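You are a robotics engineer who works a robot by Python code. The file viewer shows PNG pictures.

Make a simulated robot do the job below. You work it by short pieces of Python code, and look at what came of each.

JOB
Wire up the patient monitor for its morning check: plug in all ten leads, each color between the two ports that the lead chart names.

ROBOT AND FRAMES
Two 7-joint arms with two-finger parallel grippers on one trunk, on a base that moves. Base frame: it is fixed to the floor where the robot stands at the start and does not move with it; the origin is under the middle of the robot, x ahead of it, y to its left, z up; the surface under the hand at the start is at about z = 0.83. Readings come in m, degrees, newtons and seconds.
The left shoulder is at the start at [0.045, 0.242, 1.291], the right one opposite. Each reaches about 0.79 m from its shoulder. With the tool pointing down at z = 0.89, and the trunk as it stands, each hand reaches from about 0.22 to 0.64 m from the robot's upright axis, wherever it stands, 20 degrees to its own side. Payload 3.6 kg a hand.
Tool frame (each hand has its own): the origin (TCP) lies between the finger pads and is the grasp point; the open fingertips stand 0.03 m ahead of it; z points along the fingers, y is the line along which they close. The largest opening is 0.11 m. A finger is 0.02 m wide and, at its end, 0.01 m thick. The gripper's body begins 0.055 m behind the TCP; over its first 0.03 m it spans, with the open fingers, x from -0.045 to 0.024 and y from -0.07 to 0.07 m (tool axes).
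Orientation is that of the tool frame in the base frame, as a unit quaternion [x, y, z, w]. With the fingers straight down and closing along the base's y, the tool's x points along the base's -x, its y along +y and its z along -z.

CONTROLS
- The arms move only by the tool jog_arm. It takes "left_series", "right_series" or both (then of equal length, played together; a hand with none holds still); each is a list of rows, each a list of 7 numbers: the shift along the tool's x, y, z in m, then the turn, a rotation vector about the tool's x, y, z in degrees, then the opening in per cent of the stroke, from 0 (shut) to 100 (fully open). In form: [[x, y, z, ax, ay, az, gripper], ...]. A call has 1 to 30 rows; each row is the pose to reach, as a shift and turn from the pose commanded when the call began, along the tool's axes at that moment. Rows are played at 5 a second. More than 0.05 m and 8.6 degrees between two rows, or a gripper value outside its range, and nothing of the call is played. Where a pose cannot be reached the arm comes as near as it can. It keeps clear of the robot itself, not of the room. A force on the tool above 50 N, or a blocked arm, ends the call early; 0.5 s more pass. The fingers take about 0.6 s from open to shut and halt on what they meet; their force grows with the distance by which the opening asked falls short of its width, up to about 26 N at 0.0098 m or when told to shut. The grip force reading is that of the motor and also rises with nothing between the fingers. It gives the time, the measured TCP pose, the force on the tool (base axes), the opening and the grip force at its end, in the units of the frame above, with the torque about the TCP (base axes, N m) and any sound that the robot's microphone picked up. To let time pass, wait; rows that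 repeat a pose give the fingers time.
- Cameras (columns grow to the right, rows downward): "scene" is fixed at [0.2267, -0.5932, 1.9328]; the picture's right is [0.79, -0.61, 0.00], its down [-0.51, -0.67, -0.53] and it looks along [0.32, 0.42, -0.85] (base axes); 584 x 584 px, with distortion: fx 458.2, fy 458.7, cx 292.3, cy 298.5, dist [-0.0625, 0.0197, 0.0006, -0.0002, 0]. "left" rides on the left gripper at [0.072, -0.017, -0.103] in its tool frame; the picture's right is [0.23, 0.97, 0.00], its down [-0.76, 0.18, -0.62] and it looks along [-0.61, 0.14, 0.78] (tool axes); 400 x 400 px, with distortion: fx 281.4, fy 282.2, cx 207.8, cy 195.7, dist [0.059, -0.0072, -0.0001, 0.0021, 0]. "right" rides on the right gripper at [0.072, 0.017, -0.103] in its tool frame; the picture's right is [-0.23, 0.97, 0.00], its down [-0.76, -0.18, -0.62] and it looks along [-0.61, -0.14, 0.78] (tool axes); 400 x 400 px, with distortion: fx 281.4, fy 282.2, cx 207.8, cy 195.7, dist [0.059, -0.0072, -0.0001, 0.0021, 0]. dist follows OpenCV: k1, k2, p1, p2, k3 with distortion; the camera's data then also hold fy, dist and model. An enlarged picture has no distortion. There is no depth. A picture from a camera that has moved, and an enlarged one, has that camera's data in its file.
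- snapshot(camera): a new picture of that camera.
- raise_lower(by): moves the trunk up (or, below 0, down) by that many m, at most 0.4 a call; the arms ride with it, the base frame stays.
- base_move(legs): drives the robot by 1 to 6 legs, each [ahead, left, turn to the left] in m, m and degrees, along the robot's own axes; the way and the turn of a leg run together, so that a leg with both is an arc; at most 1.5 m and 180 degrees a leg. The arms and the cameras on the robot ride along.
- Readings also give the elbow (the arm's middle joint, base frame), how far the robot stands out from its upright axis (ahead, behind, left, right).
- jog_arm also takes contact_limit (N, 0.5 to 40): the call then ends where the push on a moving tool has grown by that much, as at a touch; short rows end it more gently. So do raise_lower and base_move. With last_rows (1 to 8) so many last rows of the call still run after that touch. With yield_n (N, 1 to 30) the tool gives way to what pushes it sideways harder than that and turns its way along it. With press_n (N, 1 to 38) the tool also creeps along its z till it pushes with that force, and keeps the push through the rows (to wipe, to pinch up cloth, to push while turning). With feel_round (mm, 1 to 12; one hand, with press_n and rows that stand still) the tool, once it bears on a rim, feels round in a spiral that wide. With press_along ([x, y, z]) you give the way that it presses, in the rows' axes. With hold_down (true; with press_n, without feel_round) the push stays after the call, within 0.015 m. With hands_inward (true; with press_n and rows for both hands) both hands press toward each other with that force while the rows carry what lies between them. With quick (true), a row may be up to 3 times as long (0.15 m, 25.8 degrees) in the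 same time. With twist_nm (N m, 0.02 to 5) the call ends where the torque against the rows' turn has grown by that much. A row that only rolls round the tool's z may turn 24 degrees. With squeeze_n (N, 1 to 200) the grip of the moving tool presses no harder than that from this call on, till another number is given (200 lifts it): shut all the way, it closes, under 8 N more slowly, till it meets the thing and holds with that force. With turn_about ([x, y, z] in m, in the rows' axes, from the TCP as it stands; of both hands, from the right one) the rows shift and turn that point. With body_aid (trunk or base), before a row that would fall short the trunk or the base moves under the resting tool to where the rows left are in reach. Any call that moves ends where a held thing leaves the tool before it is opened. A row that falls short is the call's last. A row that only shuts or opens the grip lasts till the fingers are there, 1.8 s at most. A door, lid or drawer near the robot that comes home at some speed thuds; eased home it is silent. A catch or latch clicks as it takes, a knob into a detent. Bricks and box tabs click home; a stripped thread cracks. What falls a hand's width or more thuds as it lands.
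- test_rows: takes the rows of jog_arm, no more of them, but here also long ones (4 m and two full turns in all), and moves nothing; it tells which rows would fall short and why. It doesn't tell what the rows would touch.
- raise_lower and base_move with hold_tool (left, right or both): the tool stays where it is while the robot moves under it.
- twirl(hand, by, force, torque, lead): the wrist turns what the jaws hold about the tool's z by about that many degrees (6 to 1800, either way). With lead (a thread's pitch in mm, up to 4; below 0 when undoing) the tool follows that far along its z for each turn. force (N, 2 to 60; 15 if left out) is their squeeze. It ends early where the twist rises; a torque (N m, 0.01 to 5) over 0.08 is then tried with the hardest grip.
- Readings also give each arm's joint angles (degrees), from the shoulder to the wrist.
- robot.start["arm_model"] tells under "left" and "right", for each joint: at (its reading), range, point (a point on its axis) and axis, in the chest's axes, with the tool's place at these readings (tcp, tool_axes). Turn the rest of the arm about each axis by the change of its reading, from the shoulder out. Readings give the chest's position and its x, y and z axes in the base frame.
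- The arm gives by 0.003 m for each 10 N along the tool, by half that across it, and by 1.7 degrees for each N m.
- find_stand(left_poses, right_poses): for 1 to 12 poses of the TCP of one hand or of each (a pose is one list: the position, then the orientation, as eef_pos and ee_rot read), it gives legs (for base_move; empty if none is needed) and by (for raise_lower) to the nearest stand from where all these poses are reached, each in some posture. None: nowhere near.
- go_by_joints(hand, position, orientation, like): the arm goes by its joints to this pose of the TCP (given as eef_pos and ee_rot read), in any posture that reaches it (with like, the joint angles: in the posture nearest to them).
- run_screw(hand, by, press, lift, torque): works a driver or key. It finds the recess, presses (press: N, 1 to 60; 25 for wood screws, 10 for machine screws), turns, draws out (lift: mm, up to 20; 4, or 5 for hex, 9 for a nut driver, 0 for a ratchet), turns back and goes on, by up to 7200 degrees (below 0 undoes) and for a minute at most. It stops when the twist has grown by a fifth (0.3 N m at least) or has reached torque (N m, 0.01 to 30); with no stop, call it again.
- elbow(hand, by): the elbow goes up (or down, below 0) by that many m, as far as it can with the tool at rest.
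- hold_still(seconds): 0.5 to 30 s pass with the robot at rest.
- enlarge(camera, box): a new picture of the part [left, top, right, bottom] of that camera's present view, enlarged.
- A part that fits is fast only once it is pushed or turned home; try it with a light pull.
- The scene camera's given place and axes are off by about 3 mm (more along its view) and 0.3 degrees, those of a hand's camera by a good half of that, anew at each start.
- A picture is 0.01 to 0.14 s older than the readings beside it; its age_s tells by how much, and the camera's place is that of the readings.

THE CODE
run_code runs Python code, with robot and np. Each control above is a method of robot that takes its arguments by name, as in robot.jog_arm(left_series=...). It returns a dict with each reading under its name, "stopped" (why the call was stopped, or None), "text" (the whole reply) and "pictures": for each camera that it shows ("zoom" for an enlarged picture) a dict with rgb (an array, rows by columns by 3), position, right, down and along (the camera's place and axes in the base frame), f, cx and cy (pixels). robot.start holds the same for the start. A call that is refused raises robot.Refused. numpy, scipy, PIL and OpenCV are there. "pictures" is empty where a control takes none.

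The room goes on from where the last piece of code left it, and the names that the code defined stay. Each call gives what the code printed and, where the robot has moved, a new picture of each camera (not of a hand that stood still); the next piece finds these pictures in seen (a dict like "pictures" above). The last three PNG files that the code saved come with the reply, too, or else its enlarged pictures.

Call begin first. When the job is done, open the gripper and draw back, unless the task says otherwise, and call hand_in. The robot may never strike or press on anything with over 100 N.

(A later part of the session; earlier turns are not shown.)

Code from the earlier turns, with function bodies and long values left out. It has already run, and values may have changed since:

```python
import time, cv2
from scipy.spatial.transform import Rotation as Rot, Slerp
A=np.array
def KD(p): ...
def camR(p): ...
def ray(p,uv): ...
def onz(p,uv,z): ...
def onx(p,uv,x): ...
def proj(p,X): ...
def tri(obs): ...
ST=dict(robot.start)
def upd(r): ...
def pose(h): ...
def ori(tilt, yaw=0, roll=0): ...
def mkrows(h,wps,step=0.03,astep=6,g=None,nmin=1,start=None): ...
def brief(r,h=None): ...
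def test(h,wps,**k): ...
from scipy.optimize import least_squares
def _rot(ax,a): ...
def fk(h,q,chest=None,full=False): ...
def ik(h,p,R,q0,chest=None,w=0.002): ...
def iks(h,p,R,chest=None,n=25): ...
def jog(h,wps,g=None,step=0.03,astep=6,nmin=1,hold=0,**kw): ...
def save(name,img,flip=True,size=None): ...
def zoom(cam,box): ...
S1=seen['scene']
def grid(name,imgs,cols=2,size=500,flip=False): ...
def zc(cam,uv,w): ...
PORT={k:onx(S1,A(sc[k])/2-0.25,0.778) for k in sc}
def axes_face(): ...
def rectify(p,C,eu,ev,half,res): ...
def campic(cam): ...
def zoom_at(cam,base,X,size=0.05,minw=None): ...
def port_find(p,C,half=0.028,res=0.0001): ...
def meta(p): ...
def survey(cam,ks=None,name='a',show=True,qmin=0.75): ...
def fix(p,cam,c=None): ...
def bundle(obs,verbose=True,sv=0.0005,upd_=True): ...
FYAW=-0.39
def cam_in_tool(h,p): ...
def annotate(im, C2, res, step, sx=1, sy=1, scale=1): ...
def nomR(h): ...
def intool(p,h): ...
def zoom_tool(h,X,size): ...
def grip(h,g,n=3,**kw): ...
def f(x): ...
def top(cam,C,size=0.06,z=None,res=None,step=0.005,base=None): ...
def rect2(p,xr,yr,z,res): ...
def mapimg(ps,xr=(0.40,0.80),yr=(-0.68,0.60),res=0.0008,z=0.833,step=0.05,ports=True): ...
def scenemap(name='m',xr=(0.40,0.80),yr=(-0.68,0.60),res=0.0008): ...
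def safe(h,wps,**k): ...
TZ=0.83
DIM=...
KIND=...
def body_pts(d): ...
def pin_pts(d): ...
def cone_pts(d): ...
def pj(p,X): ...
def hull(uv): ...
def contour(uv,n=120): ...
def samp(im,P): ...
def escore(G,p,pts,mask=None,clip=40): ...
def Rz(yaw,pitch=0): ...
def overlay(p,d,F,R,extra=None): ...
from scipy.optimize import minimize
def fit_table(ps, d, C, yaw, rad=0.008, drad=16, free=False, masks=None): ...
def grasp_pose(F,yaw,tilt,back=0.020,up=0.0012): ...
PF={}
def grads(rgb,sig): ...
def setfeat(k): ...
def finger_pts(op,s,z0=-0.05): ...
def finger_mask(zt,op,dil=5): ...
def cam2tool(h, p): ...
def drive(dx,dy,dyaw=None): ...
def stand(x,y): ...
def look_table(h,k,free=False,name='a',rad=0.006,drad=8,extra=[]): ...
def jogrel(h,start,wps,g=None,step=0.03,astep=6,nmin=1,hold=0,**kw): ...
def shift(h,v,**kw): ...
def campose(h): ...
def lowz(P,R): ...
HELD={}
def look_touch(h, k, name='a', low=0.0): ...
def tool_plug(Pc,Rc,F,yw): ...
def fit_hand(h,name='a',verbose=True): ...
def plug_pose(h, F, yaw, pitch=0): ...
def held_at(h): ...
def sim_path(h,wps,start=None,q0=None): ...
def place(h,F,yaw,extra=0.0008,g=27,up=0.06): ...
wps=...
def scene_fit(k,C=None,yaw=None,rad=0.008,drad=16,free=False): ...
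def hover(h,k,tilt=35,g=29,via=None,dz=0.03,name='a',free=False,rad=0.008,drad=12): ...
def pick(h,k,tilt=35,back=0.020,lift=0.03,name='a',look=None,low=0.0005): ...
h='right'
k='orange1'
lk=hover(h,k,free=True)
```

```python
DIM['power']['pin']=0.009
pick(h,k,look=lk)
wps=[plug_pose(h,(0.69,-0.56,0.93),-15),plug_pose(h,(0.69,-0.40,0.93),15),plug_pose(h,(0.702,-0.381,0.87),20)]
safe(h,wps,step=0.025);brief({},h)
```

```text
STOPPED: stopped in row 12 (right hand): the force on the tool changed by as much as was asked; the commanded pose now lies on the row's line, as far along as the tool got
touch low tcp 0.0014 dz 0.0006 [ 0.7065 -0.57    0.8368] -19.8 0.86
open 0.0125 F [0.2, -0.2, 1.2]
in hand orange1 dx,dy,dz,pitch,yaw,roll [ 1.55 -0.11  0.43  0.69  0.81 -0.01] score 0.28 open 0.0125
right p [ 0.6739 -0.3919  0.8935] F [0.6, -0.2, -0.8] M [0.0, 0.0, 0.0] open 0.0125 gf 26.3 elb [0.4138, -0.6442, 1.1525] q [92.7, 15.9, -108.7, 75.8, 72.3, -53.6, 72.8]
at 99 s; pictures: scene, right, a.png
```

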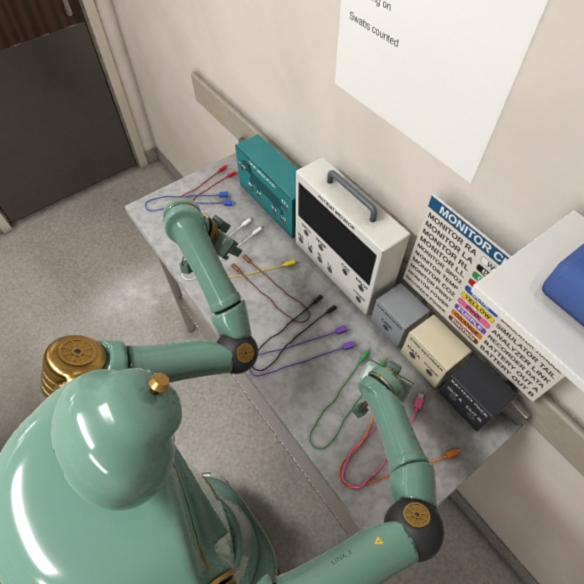

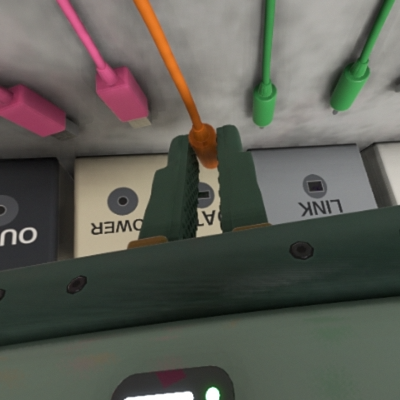

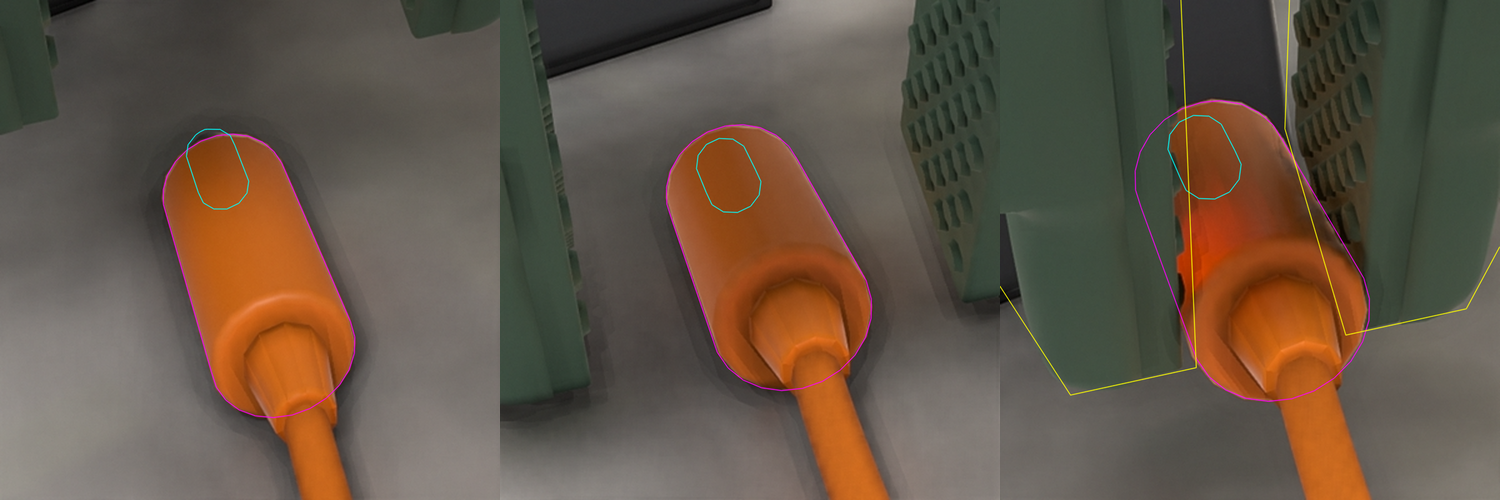

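```python
place(h,(0.702,-0.381),20,g=24,up=0.07)
look_table(h,'orange1',name='b',rad=0.012,drad=24)
k='orange2';scene_fit(k,rad=0.015,drad=24)
lk=hover(h,k,name='c');brief({},h)
```

```text
orange1 F [ 0.703  -0.3802  0.8368] yaw 28.5 score 0.89 moved [2.4 1.9 0. ] cam-tcp [ 1.7 -0.1 -0.6] [-0.04 -0.06 -0.1 ]
scene orange2 [ 0.6939 -0.6142  0.8368] -15.4 0.87
orange2 F [ 0.6929 -0.6135  0.8368] yaw -15.3 score 0.87 moved [-1.   0.7  0. ] cam-tcp [-0.3  0.1 -2. ] [ 0.05  0.1  -0.05]
right p [ 0.6656 -0.6062  0.8924] F [-0.4, 1.4, 0.8] M [-0.01, -0.01, -0.04] open 0.0323 gf 0.0 elb [0.3725, -0.7634, 1.1686] q [96.0, 38.3, -113.0, 88.5, 68.0, -66.4, 104.5]
at 107 s; pictures: scene, right, b.png, c.png
```

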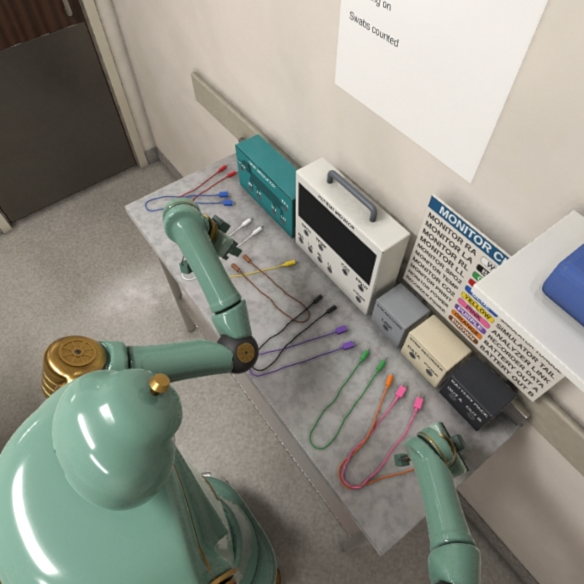

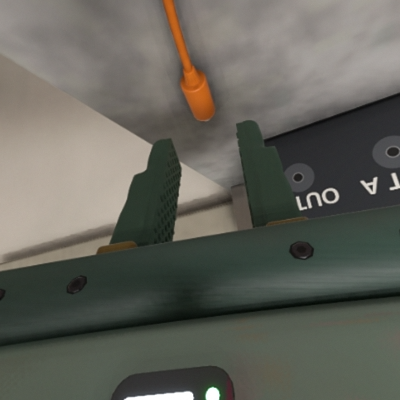

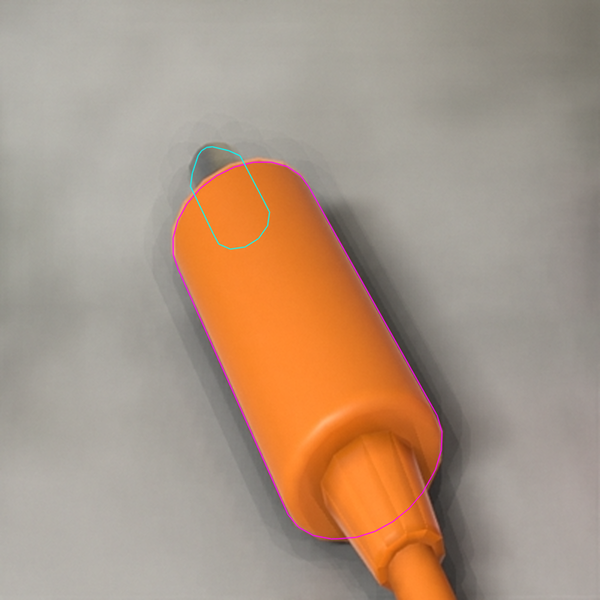

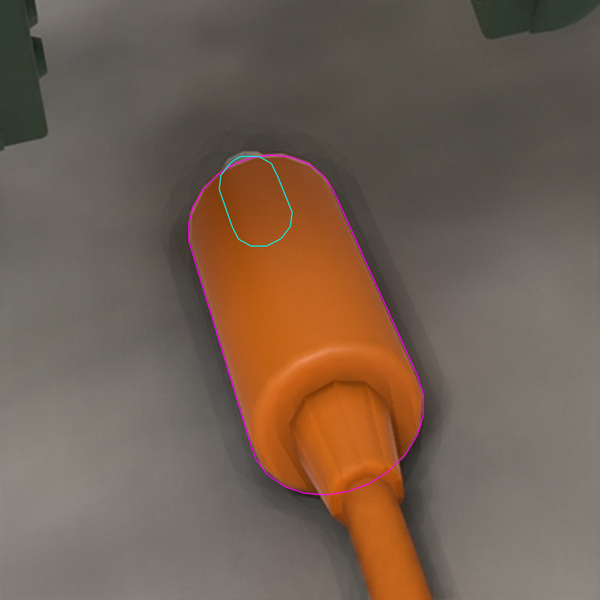

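```python
DIM['power']['pin']=0.0095
def fit_hand(h,name='a',verbose=True,sig=(0.8,0.6,0.8,3,2,3)):
    H=HELD[h];k=H['k'];setfeat(k);d=DIM[KIND[k[:-1]]];F0,R0=H['F'],H['R']
    z=zoom_tool(h,F0-R0.apply([d['L']/2,0,0]),0.04);op=ST[h+'_opening']+0.001
    m=finger_mask(z,op,3)
    # the part of the body behind the fingers is in plain view
    t=np.arange(24)*np.pi/12
    rear=body_pts(d);rear=rear[rear[:,0]<-d['L']+0.003]
    mm=np.zeros(m.shape,'uint8');cv2.fillConvexPoly(mm,np.round(hull(pj(z,F0+R0.apply(rear)))).astype('int32'),1)
    m=np.maximum(m,cv2.dilate(mm,np.ones((25,25),'uint8')).astype('f'))
    bp=body_pts(d);piv=A([-0.018,0,0])
    def ps(x):
        R=R0*Rot.from_euler('ZYX',[x[4],-x[3],x[5]],degrees=True);return F0+R0.apply(piv+x[:3]/1000)-R.apply(piv),R
    sig=A(sig);x=np.zeros(6)
    for sg in(6,1.8):
        G=grads(z['rgb'],sg)
        def f(x):
            F,R=ps(x);return -escore(G,z,F+R.apply(bp),m)+0.004*((x/sig)**2).sum()
        s=minimize(f,x,method='Nelder-Mead',options=dict(initial_simplex=np.vstack([x,x+np.diag([.5,.4,.5,1.5,1,1 if d['shape']=='b' else 0.01])]),xatol=0.02,fatol=1e-4));x=s.x
    F,R=ps(x);o=overlay(z,d,F,R)
    if verbose: print('in hand',k,'dx,dy,dz,pitch,yaw,roll',x.round(2),'score',round(-s.fun,2),'open',ST[h+'_opening'])
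    if name: save(name,o)
    return F,R,o,x
def disc_fit(z,C,mask,half=0.018,res=0.0001):
    ex,ey,ez=axes_face();im=rectify(z,C,-ey,-ez,half,res);n=im.shape[0]
    mk=rectify(dict(z,rgb=(mask*255).astype('uint8')),C,-ey,-ez,half,res)>250
    mk=cv2.erode(mk.astype('uint8'),np.ones((7,7),'uint8')).astype('f')
    f=cv2.GaussianBlur(im.astype('f'),(0,0),2.0);gx=cv2.Sobel(f,cv2.CV_32F,1,0);gy=cv2.Sobel(f,cv2.CV_32F,0,1)
    jxx=(gx*gx).sum(2);jyy=(gy*gy).sum(2);jxy=(gx*gy).sum(2);m2=jxx+jyy+1e-6
    w=np.minimum(np.sqrt(m2),15)/15*mk;c2=(w*(jxx-jyy)/m2).astype('f');s2=(w*2*jxy/m2).astype('f')
    R=111;k=np.zeros((2*R+7,2*R+7),'f');cv2.circle(k,(R+3,R+3),R,1,4);k/=k.sum();yy,xx=np.mgrid[-R-3:R+4,-R-3:R+4];t=np.arctan2(yy,xx)
    s=cv2.filter2D(c2,-1,(k*np.cos(2*t)).astype('f'),borderType=cv2.BORDER_CONSTANT)+cv2.filter2D(s2,-1,(k*np.sin(2*t)).astype('f'),borderType=cv2.BORDER_CONSTANT)
    q=55;c=n//2;ss=s[c-q:c+q,c-q:c+q];j=np.unravel_index(ss.argmax(),ss.shape);cx,cy=j[1]+c-q,j[0]+c-q
    th=np.linspace(0,2*np.pi,120,endpoint=False);rr=np.arange(-6,6.01,0.5)+R
    mu=(cx+np.outer(np.cos(th),rr)).astype('f');mv=(cy+np.outer(np.sin(th),rr)).astype('f')
    pr=cv2.remap(f,mu,mv,cv2.INTER_LINEAR);d=np.linalg.norm(np.diff(pr,axis=1),axis=2);vis=cv2.remap(mk,mu,mv,cv2.INTER_LINEAR).min(1)>0.9
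    j=d.argmax(1);re=[]
    for a in range(120):
        lo,hi=max(0,j[a]-4),min(d.shape[1],j[a]+5);w=d[a,lo:hi]**3;re.append(((rr[lo:hi]+.25)*w).sum()/(w.sum()+1e-9))
    re=A(re);ok=vis&(d.max(1)>0.6)&(j>1)&(j<d.shape[1]-2)
    if ok.sum()<25: return None,im
    Mx=np.c_[np.cos(th),np.sin(th),np.ones(120)];w=ok*1.
    for i in range(8):
        cc=np.linalg.lstsq(np.vstack([Mx*w[:,None],[0,0,1.]]),np.r_[re*w,110.7],rcond=None)[0];e=re-Mx@cc;w=ok/np.sqrt(1+(e/0.8)**2)
    ok&=np.abs(e)<1.3
    if ok.sum()<30: return None,im
    u=cx+re*np.cos(th);v=cy+re*np.sin(th)
    X=C-np.outer((u-(n-1)/2)*res,ey)-np.outer((v-(n-1)/2)*res,ez)
    o=im.copy()
    for a in np.where(ok)[0]: cv2.circle(o,(int(round(u[a])),int(round(v[a]))),1,(255,0,0),-1)
    return X[ok],o
DONE={}
RD=0.01105
def locate(h,target=None,nmax=4,verbose=True):
    # true tool pose from the rims of the port discs in view
    b0=campic(h);b=fix(b0,h);op=ST[h+'_opening'];cand=[]
    for k,X in PORT.items():
        c=(X-b['position'])@camR(b)
        if c[2]<0.05 or max(abs(c[0]/c[2]),abs(c[1]/c[2]))>0.7: continue
        uv=proj(b,X)
        if 20<uv[0]<380 and 15<uv[1]<(225+(uv[0]-200)*0.12*(1 if h=='left' else -1)): cand.append((np.linalg.norm(X-PORT[target])+(0.06 if k in DONE else 0) if target else 0,k))
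    pts=[];outs=[]
    for _,k in sorted(cand):
        z0=zoom_at(h,b,PORT[k],0.04);z=fix(z0,h);zt=intool(z0,h);m=finger_mask(zt,op,2)
        if h in HELD:
            H=HELD[h];d=DIM[KIND[H['k'][:-1]]];mm=np.zeros(m.shape,'uint8')
            for P_ in(body_pts(d),pin_pts(d)): cv2.fillConvexPoly(mm,np.round(hull(pj(zt,H['F']+H['R'].apply(P_)))).astype('int32'),1)
            m=m*(1-cv2.dilate(mm,np.ones((9,9),'uint8')))
        X,o=disc_fit(z,PORT[k],m)
        if X is not None: pts.append((k,X));outs.append(o)
        if len(pts)>=nmax: break
    Pc,Rc=cam2tool(h,b);Pm,Rm=pose(h);t0=(Pm-Pc)/2
    ex,ey,ez=axes_face();o=b['position']
    def f(t,det=False):
        res=[]
        for k,X in pts:
            D=X-o;oo=o+t/1000;s=((PORT[k]-oo)@ex)/(D@ex);Y=oo+D*s[:,None]
            res.append((np.linalg.norm(Y-PORT[k],axis=1)-RD)*1000)
        if det: return res
        return np.concatenate([r/0.4 for r in res]+[(t-t0*1000)/1.2])
    t=least_squares(f,t0*1000,loss='soft_l1').x if pts else t0*1000
    if verbose: print('locate',[(k,len(X),round(float(np.sqrt((r**2).mean())),2)) for (k,X),r in zip(pts,f(t,True))],'cam shift',t.round(2),'true-tcp',((Pc-Pm)*1000+t).round(2))
    return Pc+t/1000,Rc,outs,len(pts)
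def tip_err(h,port,P,R):
    H=HELD[h];d=DIM[KIND[H['k'][:-1]]];Rp=R*H['R'];F=P+R.apply(H['F']);T=F+Rp.apply([d['pin'],0,0]);ex,ey,ez=axes_face();v=T-PORT[port]
    return A([v@ex,v@ey,v@ez])*1000,(Rz(FYAW).inv()*Rp).as_euler('ZYX',degrees=True)*[1,-1,1]
def pre_pose(h,port,gap,off=(0,0)):
    d=DIM[KIND[HELD[h]['k'][:-1]]];ex,ey,ez=axes_face()
    return plug_pose(h,PORT[port]-ex*(gap+d['pin'])+ey*off[0]+ez*off[1],FYAW)
def adopt(h):
    H=HELD[h];H['F']=H['Ffit'];x=H['x']
    if abs(x[3])>2.5 or abs(x[4])>2.5: H['R']=H['Rfit']
pick(h,k,look=lk);adopt(h)
port='OUTA'
P,R=pre_pose(h,port,0.012)
safe(h,[(P+[-0.03,-0.02,0.03],R),(P,R)],step=0.02,hold=1)
Pt,Rt,outs,n=locate(h,port);print(tip_err(h,port,Pt,Rt));grid('b',outs,cols=4,size=360)
```

```text
STOPPED: stopped in row 6 (right hand): the force on the tool changed by as much as was asked; the commanded pose now lies on the row's line, as far along as the tool got
touch low tcp 0.0007 dz -0.0014 [ 0.6931 -0.6139  0.8368] -15.4 0.84
open 0.0118 F [1.2, -0.8, -0.1]
in hand orange2 dx,dy,dz,pitch,yaw,roll [ 0.08 -0.01 -0.29  0.26  0.39  0.01] score 0.52 open 0.0118
locate [('OUTB', 118, 0.12), ('RPOWER', 119, 0.11)] cam shift [-0.06  0.76  0.14] true-tcp [0.13 0.19 0.97]
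(array([-12.6562,   0.5493,  -0.0623]), array([0.0858, 0.2033, 0.0496]))
at 115 s; pictures: scene, right, a.png, b.png
```

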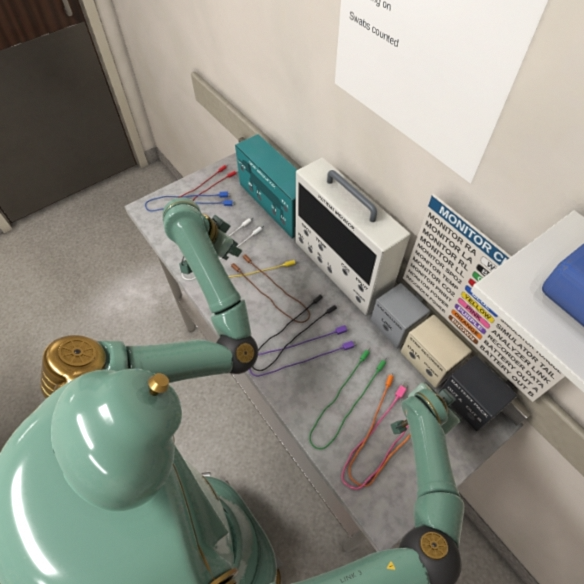

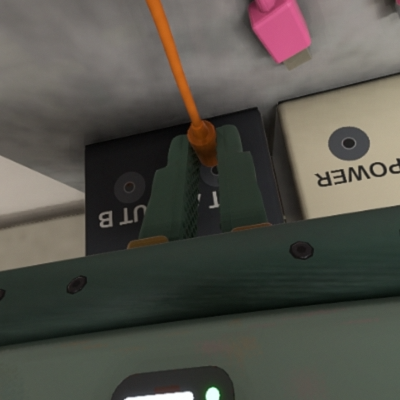

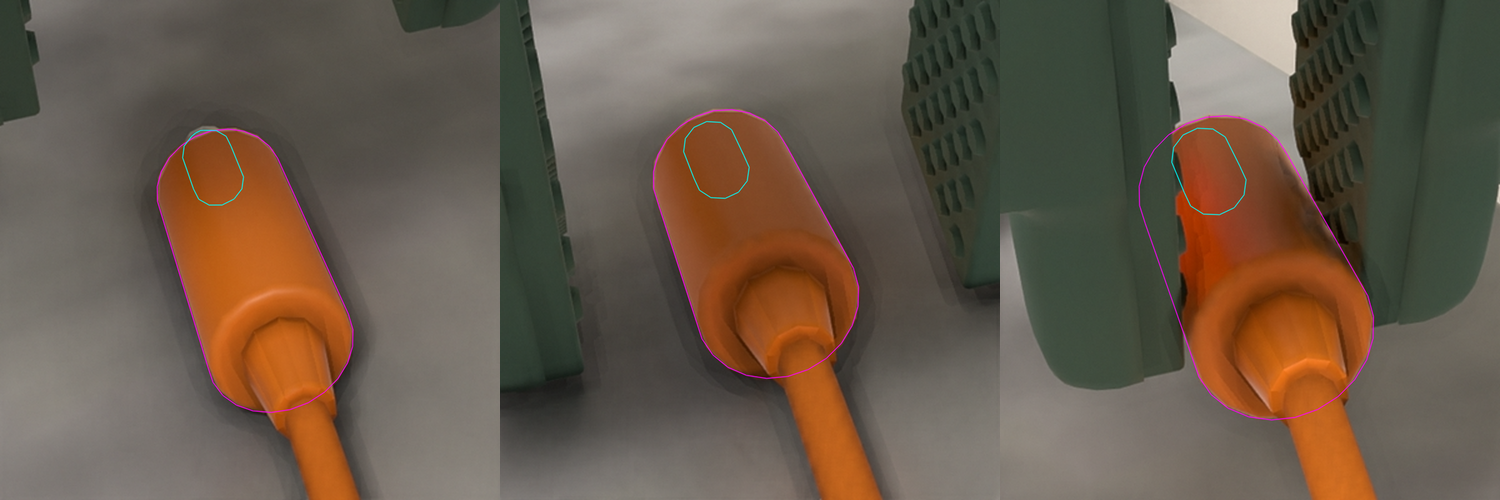

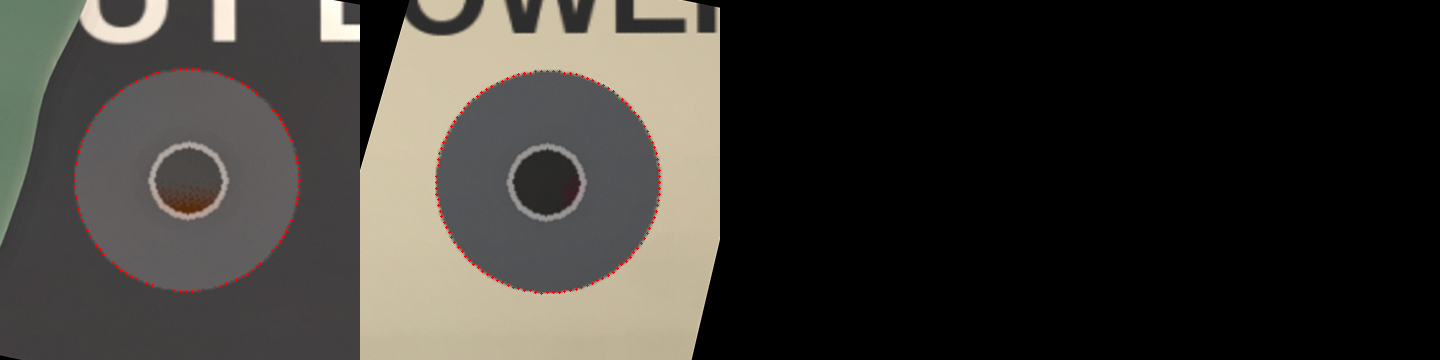

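```python
def status(h,port,loc=True):
    Pt,Rt,outs,n=locate(h,port,verbose=False);e,a=tip_err(h,port,Pt,Rt);d=DIM[KIND[HELD[h]['k'][:-1]]]
    print('tip',e.round(2),'body gap %.2f'%(d['pin']*1000-e[0]),'ang',a.round(1),'n',n,'F',ST[h+'_force'],'M',ST[h+'_moment'],'open',ST[h+'_opening']);return Pt,Rt,e,n
def sounds(r):
    return [l for l in r['text'].split('\n') if not any(l.startswith(p) for p in('time_s','left_','right_','trunk','robot x','stands out','chest','left joints','right joints'))]
jogrel(h,(Pt,Rt),[pre_pose(h,port,0.003)],step=0.004,hold=1)
Pt,Rt,e,n=status(h,port)
P,R=pre_pose(h,port,0.002);P2,_=pre_pose(h,port,-0.008)
r=jogrel(h,(Pt,Rt),[(P,R),(P2,R)],step=0.0007,contact_limit=3);print(sounds(r))
Pt,Rt,e,n=status(h,port)
```

```text
tip [-3.56 -0.35 -0.69] body gap 13.06 ang [0.1 0.1 0.1] n 2 F [0.3, 0.2, 0.7] M [-0.01, 0.02, -0.01] open 0.0118
STOPPED: stopped in row 12 (right hand): the force on the tool changed by as much as was asked; the commanded pose now lies on the row's line, as far along as the tool got
["stopped in row 12 (right hand): the force on the tool changed by as much as was asked; the commanded pose now lies on the row's line, as far along as the tool got"]
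tip [1.96 0.31 0.31] body gap 7.54 ang [-0.4 -0.3 -0.3] n 2 F [-1.4, 0.9, 1.1] M [0.01, -0.02, 0.0] open 0.0118
at 119 s; pictures: scene, right, 384_zoom.png, 385_zoom.png, 386_zoom.png
```

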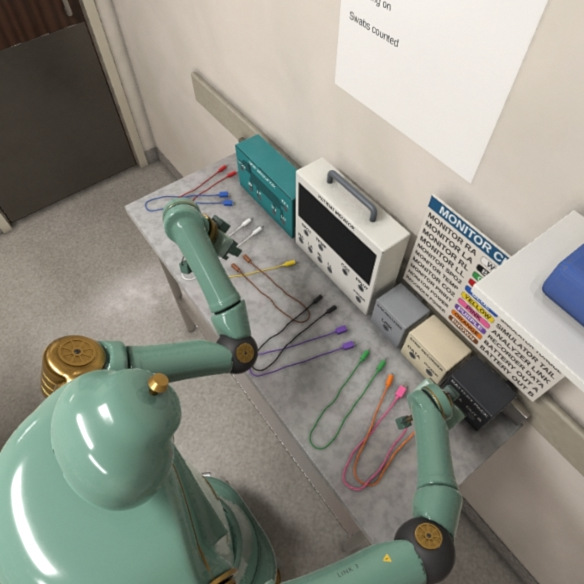

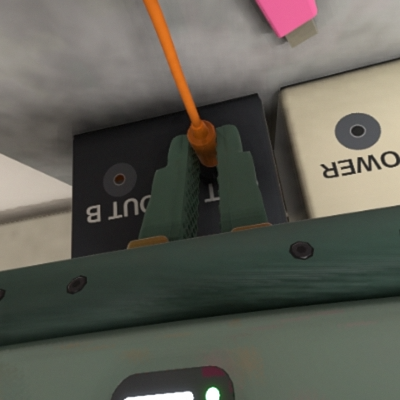

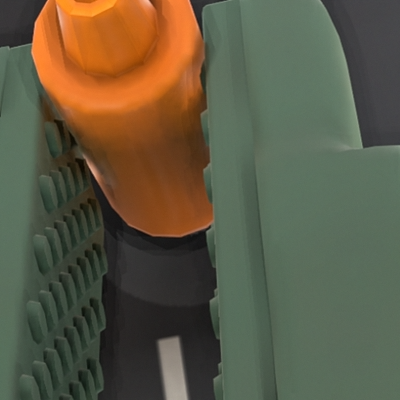

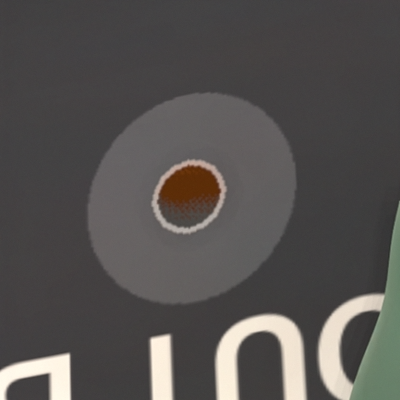

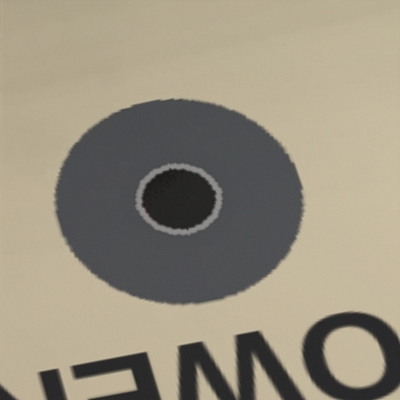

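```python
ex,ey,ez=axes_face()
r=shift(h,ex*0.011,step=0.0006,contact_limit=8);print(sounds(r))
Pt,Rt,e,n=status(h,port)
print(fit_hand(h,'a',sig=(1.5,0.6,0.5,3,2,3))[3])
```

```text
STOPPED: stopped in row 13 (right hand): the force on the tool changed by as much as was asked; the commanded pose now lies on the row's line, as far along as the tool got
["stopped in row 13 (right hand): the force on the tool changed by as much as was asked; the commanded pose now lies on the row's line, as far along as the tool got"]
tip [5.26 0.32 0.26] body gap 4.24 ang [-0.3 -0.7 -0.2] n 2 F [-1.3, -0.4, 1.4] M [0.0, -0.02, -0.02] open 0.0118
in hand orange2 dx,dy,dz,pitch,yaw,roll [ 0.15 -0.14 -0.22  1.12  0.6   0.  ] score 0.55 open 0.0118
[ 0.1547 -0.1439 -0.2196  1.1155  0.6027  0.0008]
at 122 s; pictures: scene, right, a.png
```

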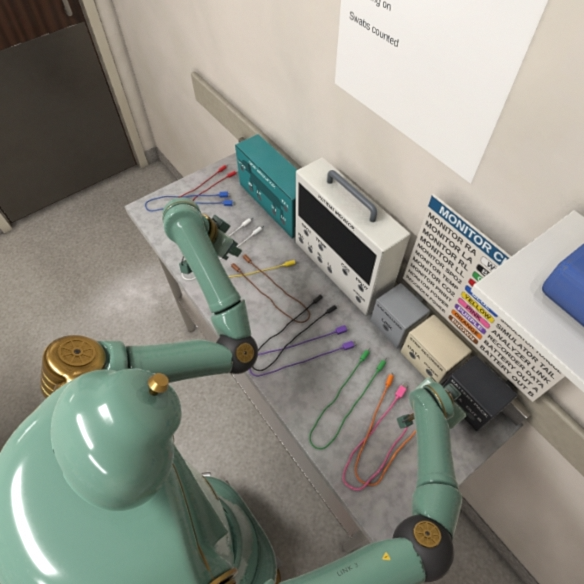

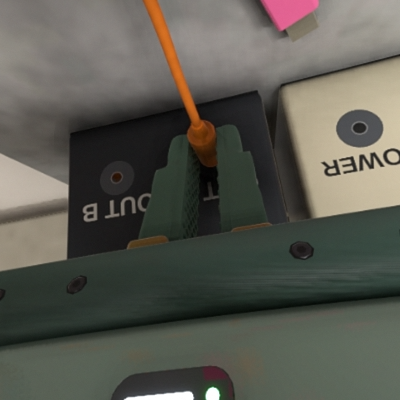

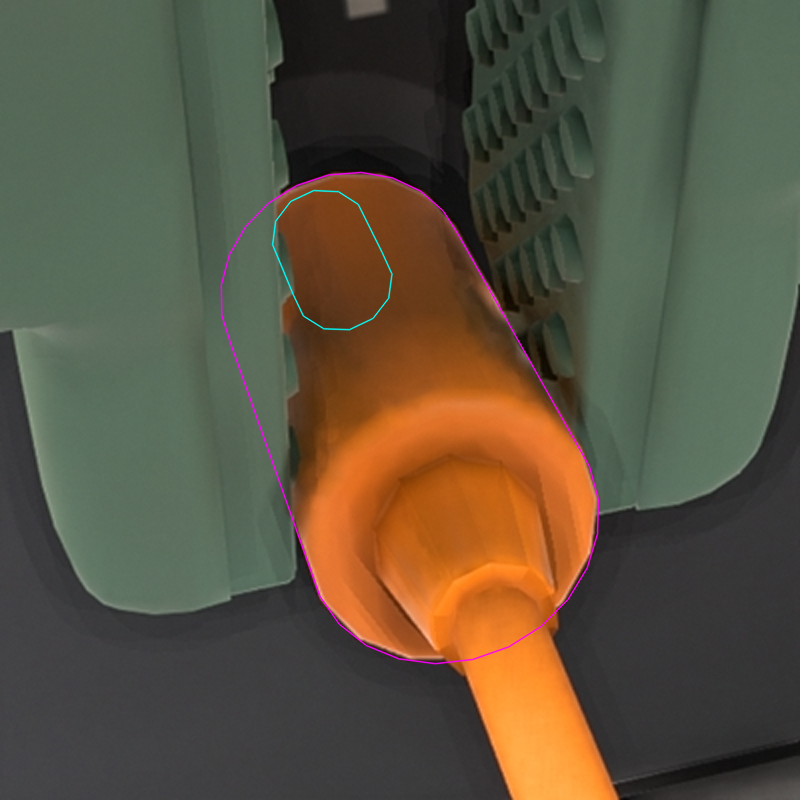

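```python
r=shift(h,ex*0.011,step=0.0006,contact_limit=15);print(sounds(r))
Pt,Rt,outs,n=locate(h,port)
Pt,Rt,e,n=status(h,port)
print(fit_hand(h,'a',sig=(1.5,0.6,0.5,3,2,3))[3])
```

```text
STOPPED: stopped in row 19 (right hand): the force on the tool changed by as much as was asked; the commanded pose now lies on the row's line, as far along as the tool got
['heard: snap', "stopped in row 19 (right hand): the force on the tool changed by as much as was asked; the commanded pose now lies on the row's line, as far along as the tool got"]
locate [('OUTB', 120, 0.12), ('RPOWER', 120, 0.1)] cam shift [0.82 0.44 1.05] true-tcp [-0.01  0.32  0.83]
tip [ 9.87  0.37 -0.03] body gap -0.37 ang [-0.3 -0.6 -0.2] n 2 F [-3.1, -1.3, 2.6] M [-0.02, 0.03, -0.04] open 0.0118
in hand orange2 dx,dy,dz,pitch,yaw,roll [-0.23 -0.05 -0.07  1.52  0.53  0.01] score 0.53 open 0.0118
[-0.2253 -0.0474 -0.0742  1.5167  0.5345  0.014 ]
at 126 s; pictures: scene, right, a.png
```

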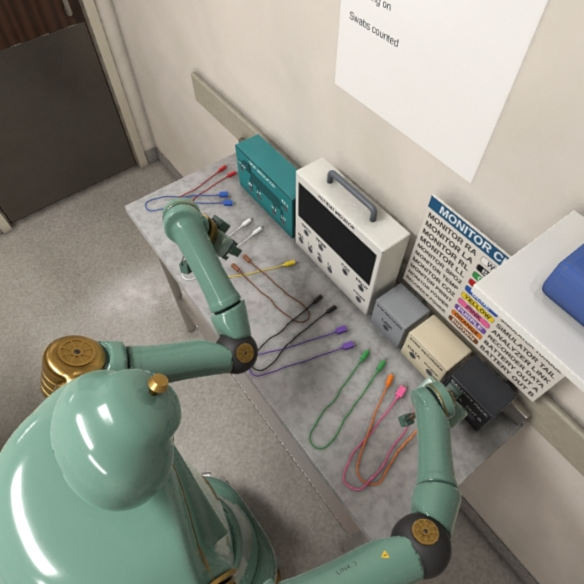

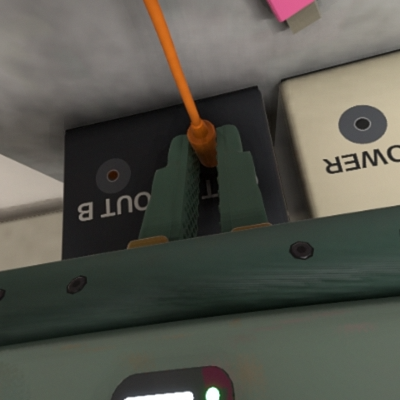

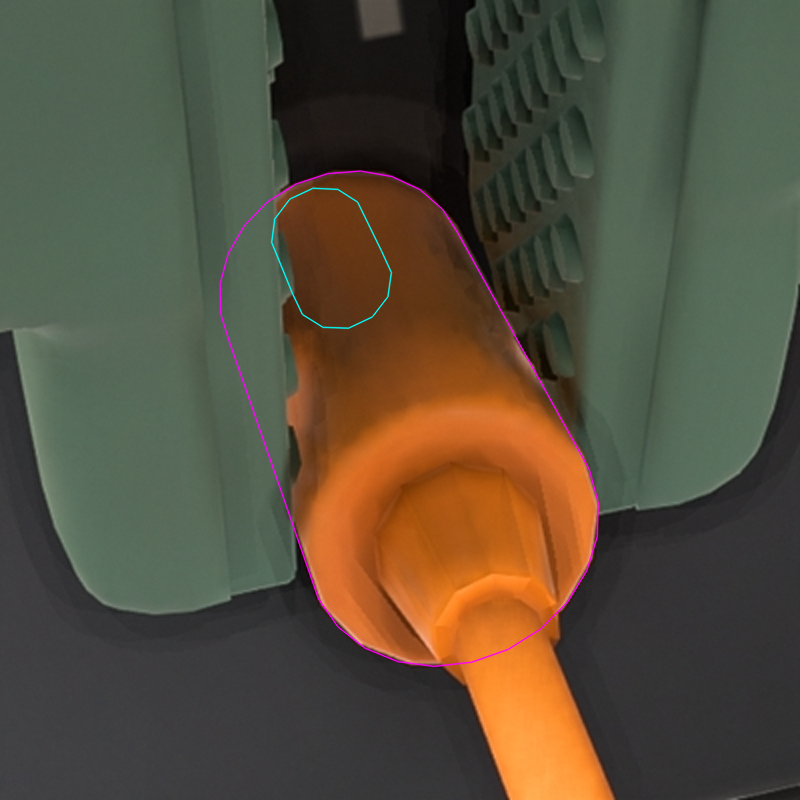

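```python
r=shift(h,-ex*0.0015,step=0.0005,hold=3);print(sounds(r));status(h,port)
def release(h,port,g=None,back=0.06):
    op=ST[h+'_opening'];g=g or (op+0.010)/0.11*100
    r=grip(h,g,3);s=sounds(r)
    DONE[port]=HELD.pop(h)['k'];P,R=pose(h)
    r=jog(h,[(P+[-0.006,0,0.02],R),(P+[-0.035,0,back],R)],step=0.008,contact_limit=6);s+=sounds(r);print('released',port,DONE[port],s)
release(h,port)
safe(h,[((0.56,-0.60,1.02),ori(35,10))],hold=1)
def seat_view(port,cam='scene',size=0.08):
    k=DONE[port];d=DIM[KIND[k[:-1]]];b=S1 if cam=='scene' else campic(cam)
    z=fix(zoom_at(cam,b,PORT[port]-ex*0.012,size),cam);return overlay(z,d,PORT[port],Rz(FYAW))
grid('a',[seat_view(port),seat_view(port,h)],size=600,flip=[False,True])
```

```text
[]
tip [ 9.87  0.35 -0.03] body gap -0.37 ang [-0.3 -0.6 -0.2] n 2 F [-0.8, 0.7, -1.6] M [0.02, 0.06, 0.01] open 0.0118
released OUTA orange2 []
at 134 s; pictures: scene, right, a.png
```

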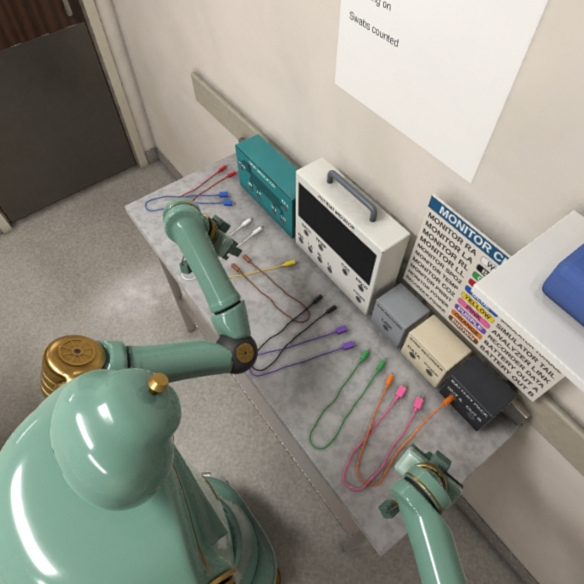

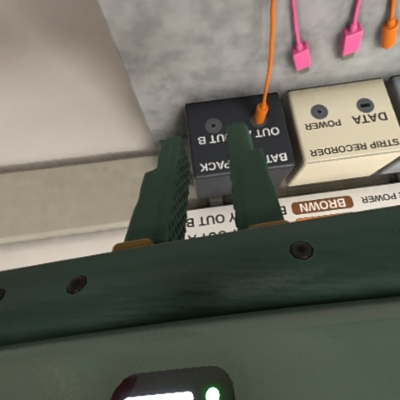

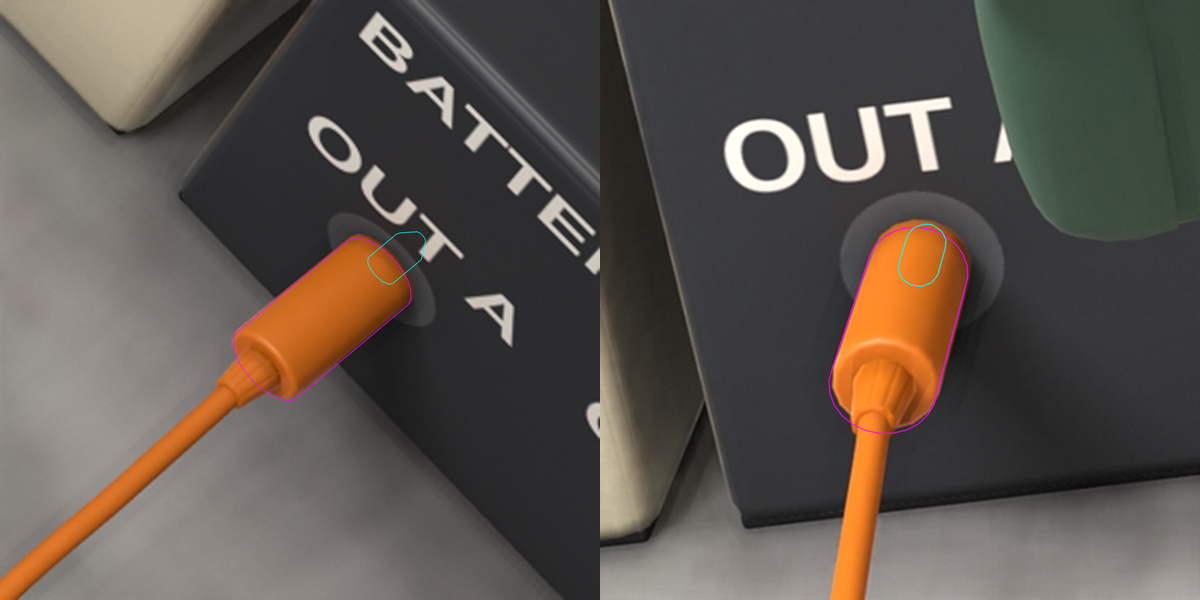

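```python
safe('right',[((0.52,-0.58,1.05),ori(35,20))])
stand(0.04,0.10)
h='right'
for k in('brown1','brown2'): scene_fit(k)
for k in('brown1','brown2'):
    P,R=grasp_pose(*PF[k],35);wps=[(P+[-0.03,-0.12,0.15],ori(35,60)),(P+[0,0,0.08],R),(P,R)]
    print(test(h,wps));sim_path(h,wps)
brief({})
```

```text
base [0.0398, 0.0949, -0.3] None [0.512, 0.3, 0.453, 0.58]
scene brown1 [0.6177 0.1678 0.8368] 92.4 0.61
scene brown2 [0.5712 0.1602 0.8368] 97.3 0.6
every row is in reach
[0.5889 0.019  1.0107] [ 76.  34. -65. 100.  98. -83.  23.] 0.0 elbow [ 0.37 -0.3   1.1 ]
[0.6189 0.139  0.9407] [ 74.   6. -61.  59. 108. -88. -24.] 0.0 elbow [ 0.4  -0.15  1.07]
[0.6189 0.139  0.8607] [ 68.   2. -62.  49. 103. -81. -36.] 0.0 elbow [ 0.39 -0.13  1.04]
every row is in reach
[0.5449 0.0116 1.0107] [ 76.  40. -67. 112.  97. -81.  30.] 0.0 elbow [ 0.35 -0.33  1.11]
[0.5749 0.1316 0.9407] [ 71.  12. -63.  74. 110. -90. -20.] 0.0 elbow [ 0.39 -0.19  1.06]
[0.5749 0.1316 0.8607] [ 63.   9. -63.  65. 103. -83. -31.] 0.0 elbow [ 0.37 -0.17  1.03]
left p [0.5252 0.4945 1.0776] F [-0.2, -0.6, -0.4] M [0.01, 0.01, 0.01] open 0.0295 gf 0.1 elb [0.3877, 0.2575, 1.0594] q [68.7, -18.8, 46.9, 120.5, 30.0, -164.5, 17.5]
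right p [ 0.5212 -0.1371  1.0499] F [0.0, -0.2, 0.1] M [-0.01, 0.0, 0.03] open 0.0222 gf 0.0 elb [0.2656, -0.4158, 1.2287] q [115.4, 65.0, -106.7, 129.7, 87.4, -71.0, 71.9]
at 138 s; pictures: scene, right, left, 422_zoom.png, 423_zoom.png
```

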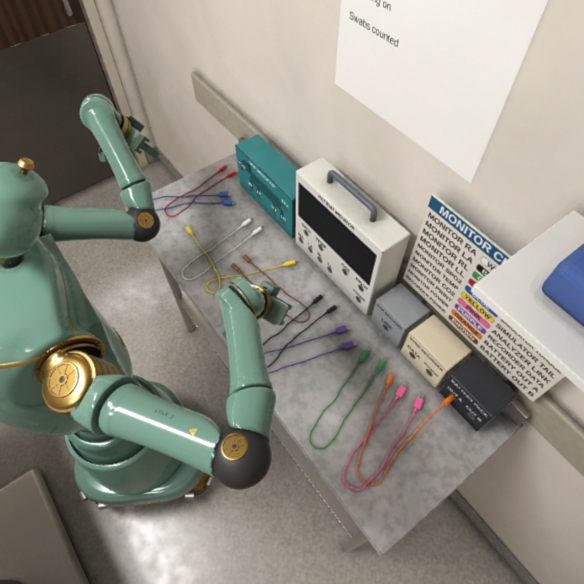

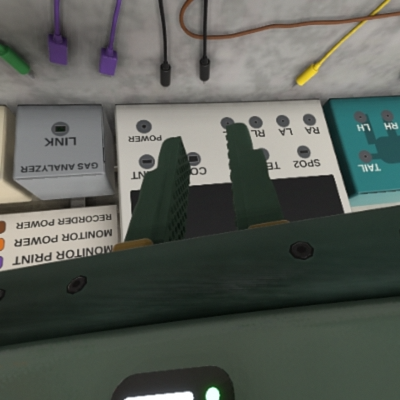

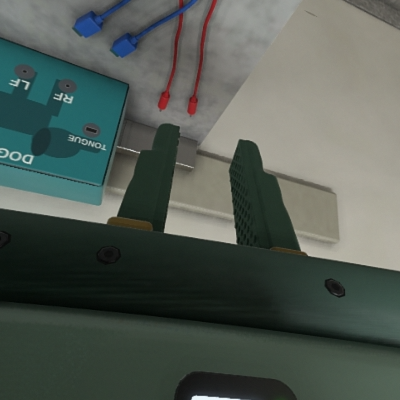

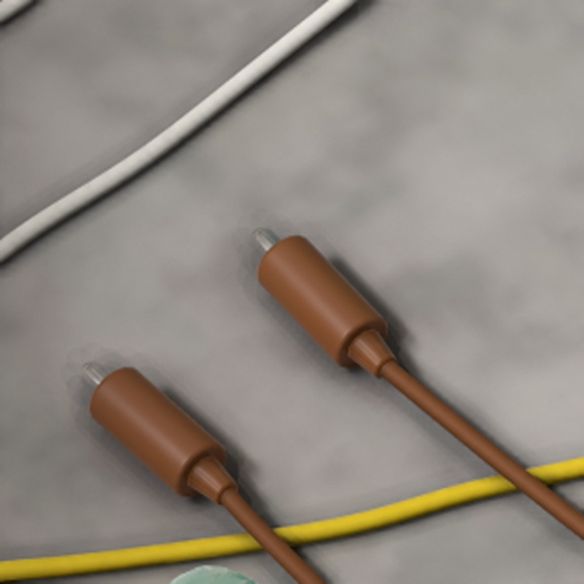

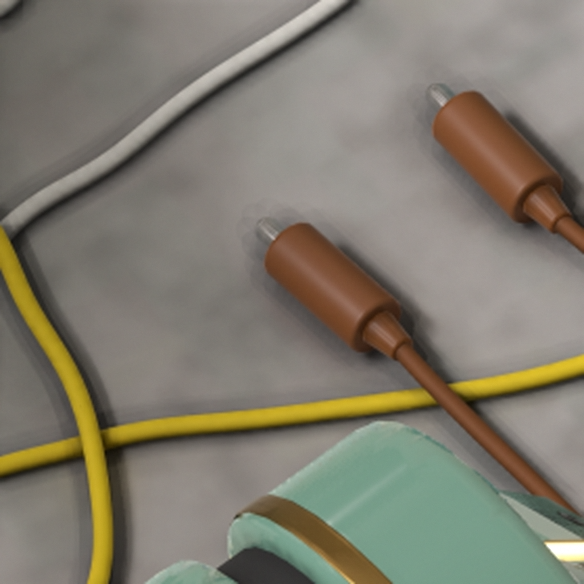

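```python
def home(h,p,R=None):
    R=R or ori(35,0);q,e=ik(h,A(p),R,A([90,45,-85,110,70,-80,85.]))
    r=upd(robot.go_by_joints(hand=h,position=[float(v) for v in p],orientation=[float(v) for v in R.as_quat()],like=[float(v) for v in q]));brief(r,h)
home('left',(0.50,0.46,1.08))
k='brown1';P,R=grasp_pose(*PF[k],35)
lk=hover(h,k,via=[(P+[-0.03,-0.12,0.15],ori(35,60))],name=None)
pick(h,k,look=lk)
```

```text
left p [0.5003 0.459  1.0788] F [0.3, 0.3, 0.1] M [-0.04, 0.02, 0.02] open 0.0295 gf 0.1 elb [0.1762, 0.6465, 1.1784] q [67.0, 83.4, -47.6, 130.5, 96.7, -91.5, 74.5]
brown1 F [0.619  0.1678 0.8368] yaw 92.3 score 0.5 moved [1.3 0.  0. ] cam-tcp [-0.4 -0.9 -1. ] [ 0.01 -0.01  0.01]
STOPPED: stopped in row 9 (right hand): the force on the tool changed by as much as was asked; the commanded pose now lies on the row's line, as far along as the tool got
touch low tcp 0.0013 dz 0.0003 [0.6182 0.1675 0.8368] 92.2 0.48
open 0.0121 F [0.0, -0.1, 0.3]
in hand brown1 dx,dy,dz,pitch,yaw,roll [ 1.16  0.21  0.16 -0.24  0.33 -0.03] score 0.38 open 0.0121
at 152 s; pictures: scene, right, left, a.png
```

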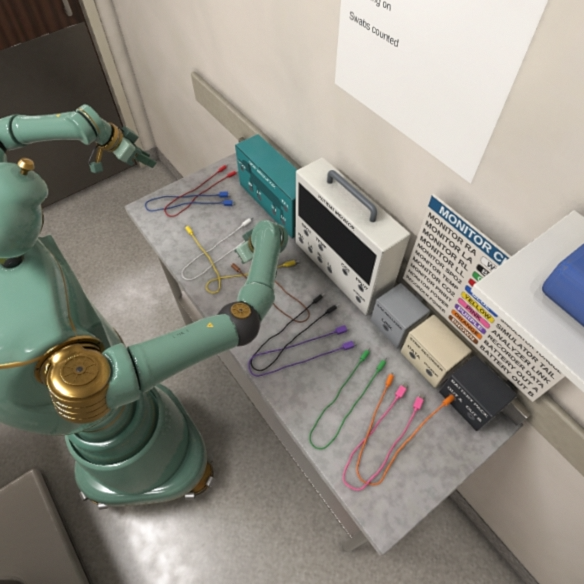

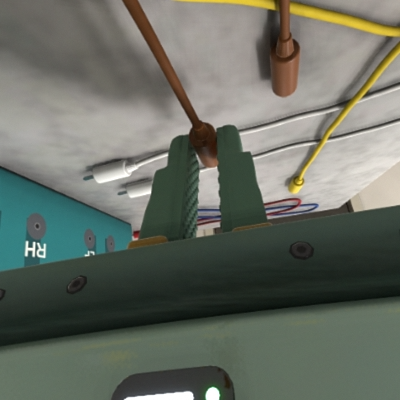

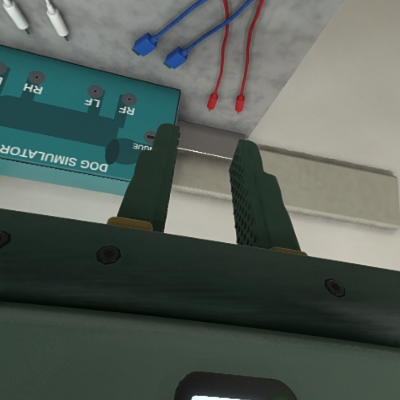

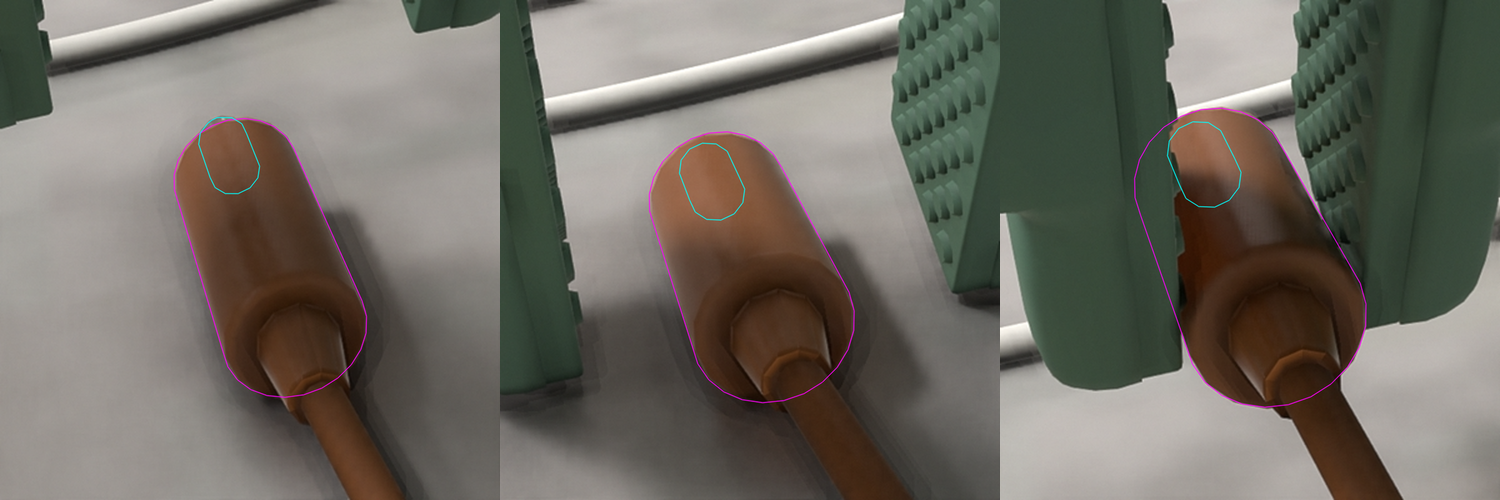

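```python
import inspect
def pick(h,k,tilt=35,back=0.020,lift=0.03,name='a',look=None,low=0.0005,smin=0.35):
    Pc,Rc,s,o0=look or look_table(h,k,name=None)
    assert s>smin,s
    Pm,Rm=pose(h);Pc=Pc.copy();Pc[2]=(Pc[2]+Pm[2])/2
    F,yw=PF[k];P,R=grasp_pose(F,yw,tilt,back,up=0.004)
    r=jogrel(h,(Pc,Rc),[(P+[0,0,0.018],R),(P,R)],step=0.006,contact_limit=5)
    assert not r['stopped'],'touch on the way down, low %.4f'%lowz(*pose(h))
    r=upd(robot.jog_arm(**{h+'_series':mkrows(h,[(pose(h)[0]+[0,0,-0.008],pose(h)[1])],step=0.0005)},contact_limit=2.2));lt=lowz(*pose(h))
    assert r['stopped'] and lt<0.0032,('touch',lt)
    Pc,Rc,F,yw,s,o,dz=look_touch(h,k,low=low);print('touch low tcp %.4f dz %.4f'%(lt,dz),F,round(yw,1),round(s,2))
    assert s>smin,s
    P,R=grasp_pose(F,yw,tilt,back,up=0.0013)
    jogrel(h,(Pc,Rc),[(Pc+[0,0,0.001],Rc),(P,R)],hold=1)
    Ft,Rt=tool_plug(P,R,F,yw);HELD[h]=dict(k=k,F=Ft,R=Rt)
    grip(h,0,4);print('open',ST[h+'_opening'],'F',ST[h+'_force'])
    assert ST[h+'_opening']>0.009
    shift(h,[0,0,lift],step=0.01,hold=1)
    F2,R2,o2,x=fit_hand(h,None);HELD[h].update(F0=Ft,R0=Rt,Ffit=F2,Rfit=R2,x=x);adopt(h)
    if name: grid(name,[o0[0],o,o2],cols=3,size=400,flip=True)
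def carry(h,pts,**kw):
    wps=[plug_pose(h,p[:3],p[3]) for p in pts]
    tx=test(h,wps)
    if 'every row' not in tx: raise RuntimeError(tx)
    n=len(mkrows(h,wps,0.028,6.5))
    if n<=29: r=jog(h,wps,step=0.028,astep=6.5,hold=1,**kw)
    else:
        for w in wps:
            r=jog(h,[w],step=0.028,astep=6.5,**kw)
            if r['stopped']: break
    print('carried',held_at(h),'F',ST[h+'_force'],'elbow',ST[h+'_elbow'],sounds(r));return r
carry(h,[(0.64,0.12,0.97,75),(0.67,-0.03,1.02,35),(0.66,-0.2,0.99,5),(0.635,-0.275,0.88,-5)])
```

```text
carried (array([ 0.633 , -0.2765,  0.8787]), np.float64(-4.750741466000199)) F [-0.1, -0.3, 0.3] elbow [0.2789, -0.4073, 1.1865] []
at 157 s; pictures: scene, right
```

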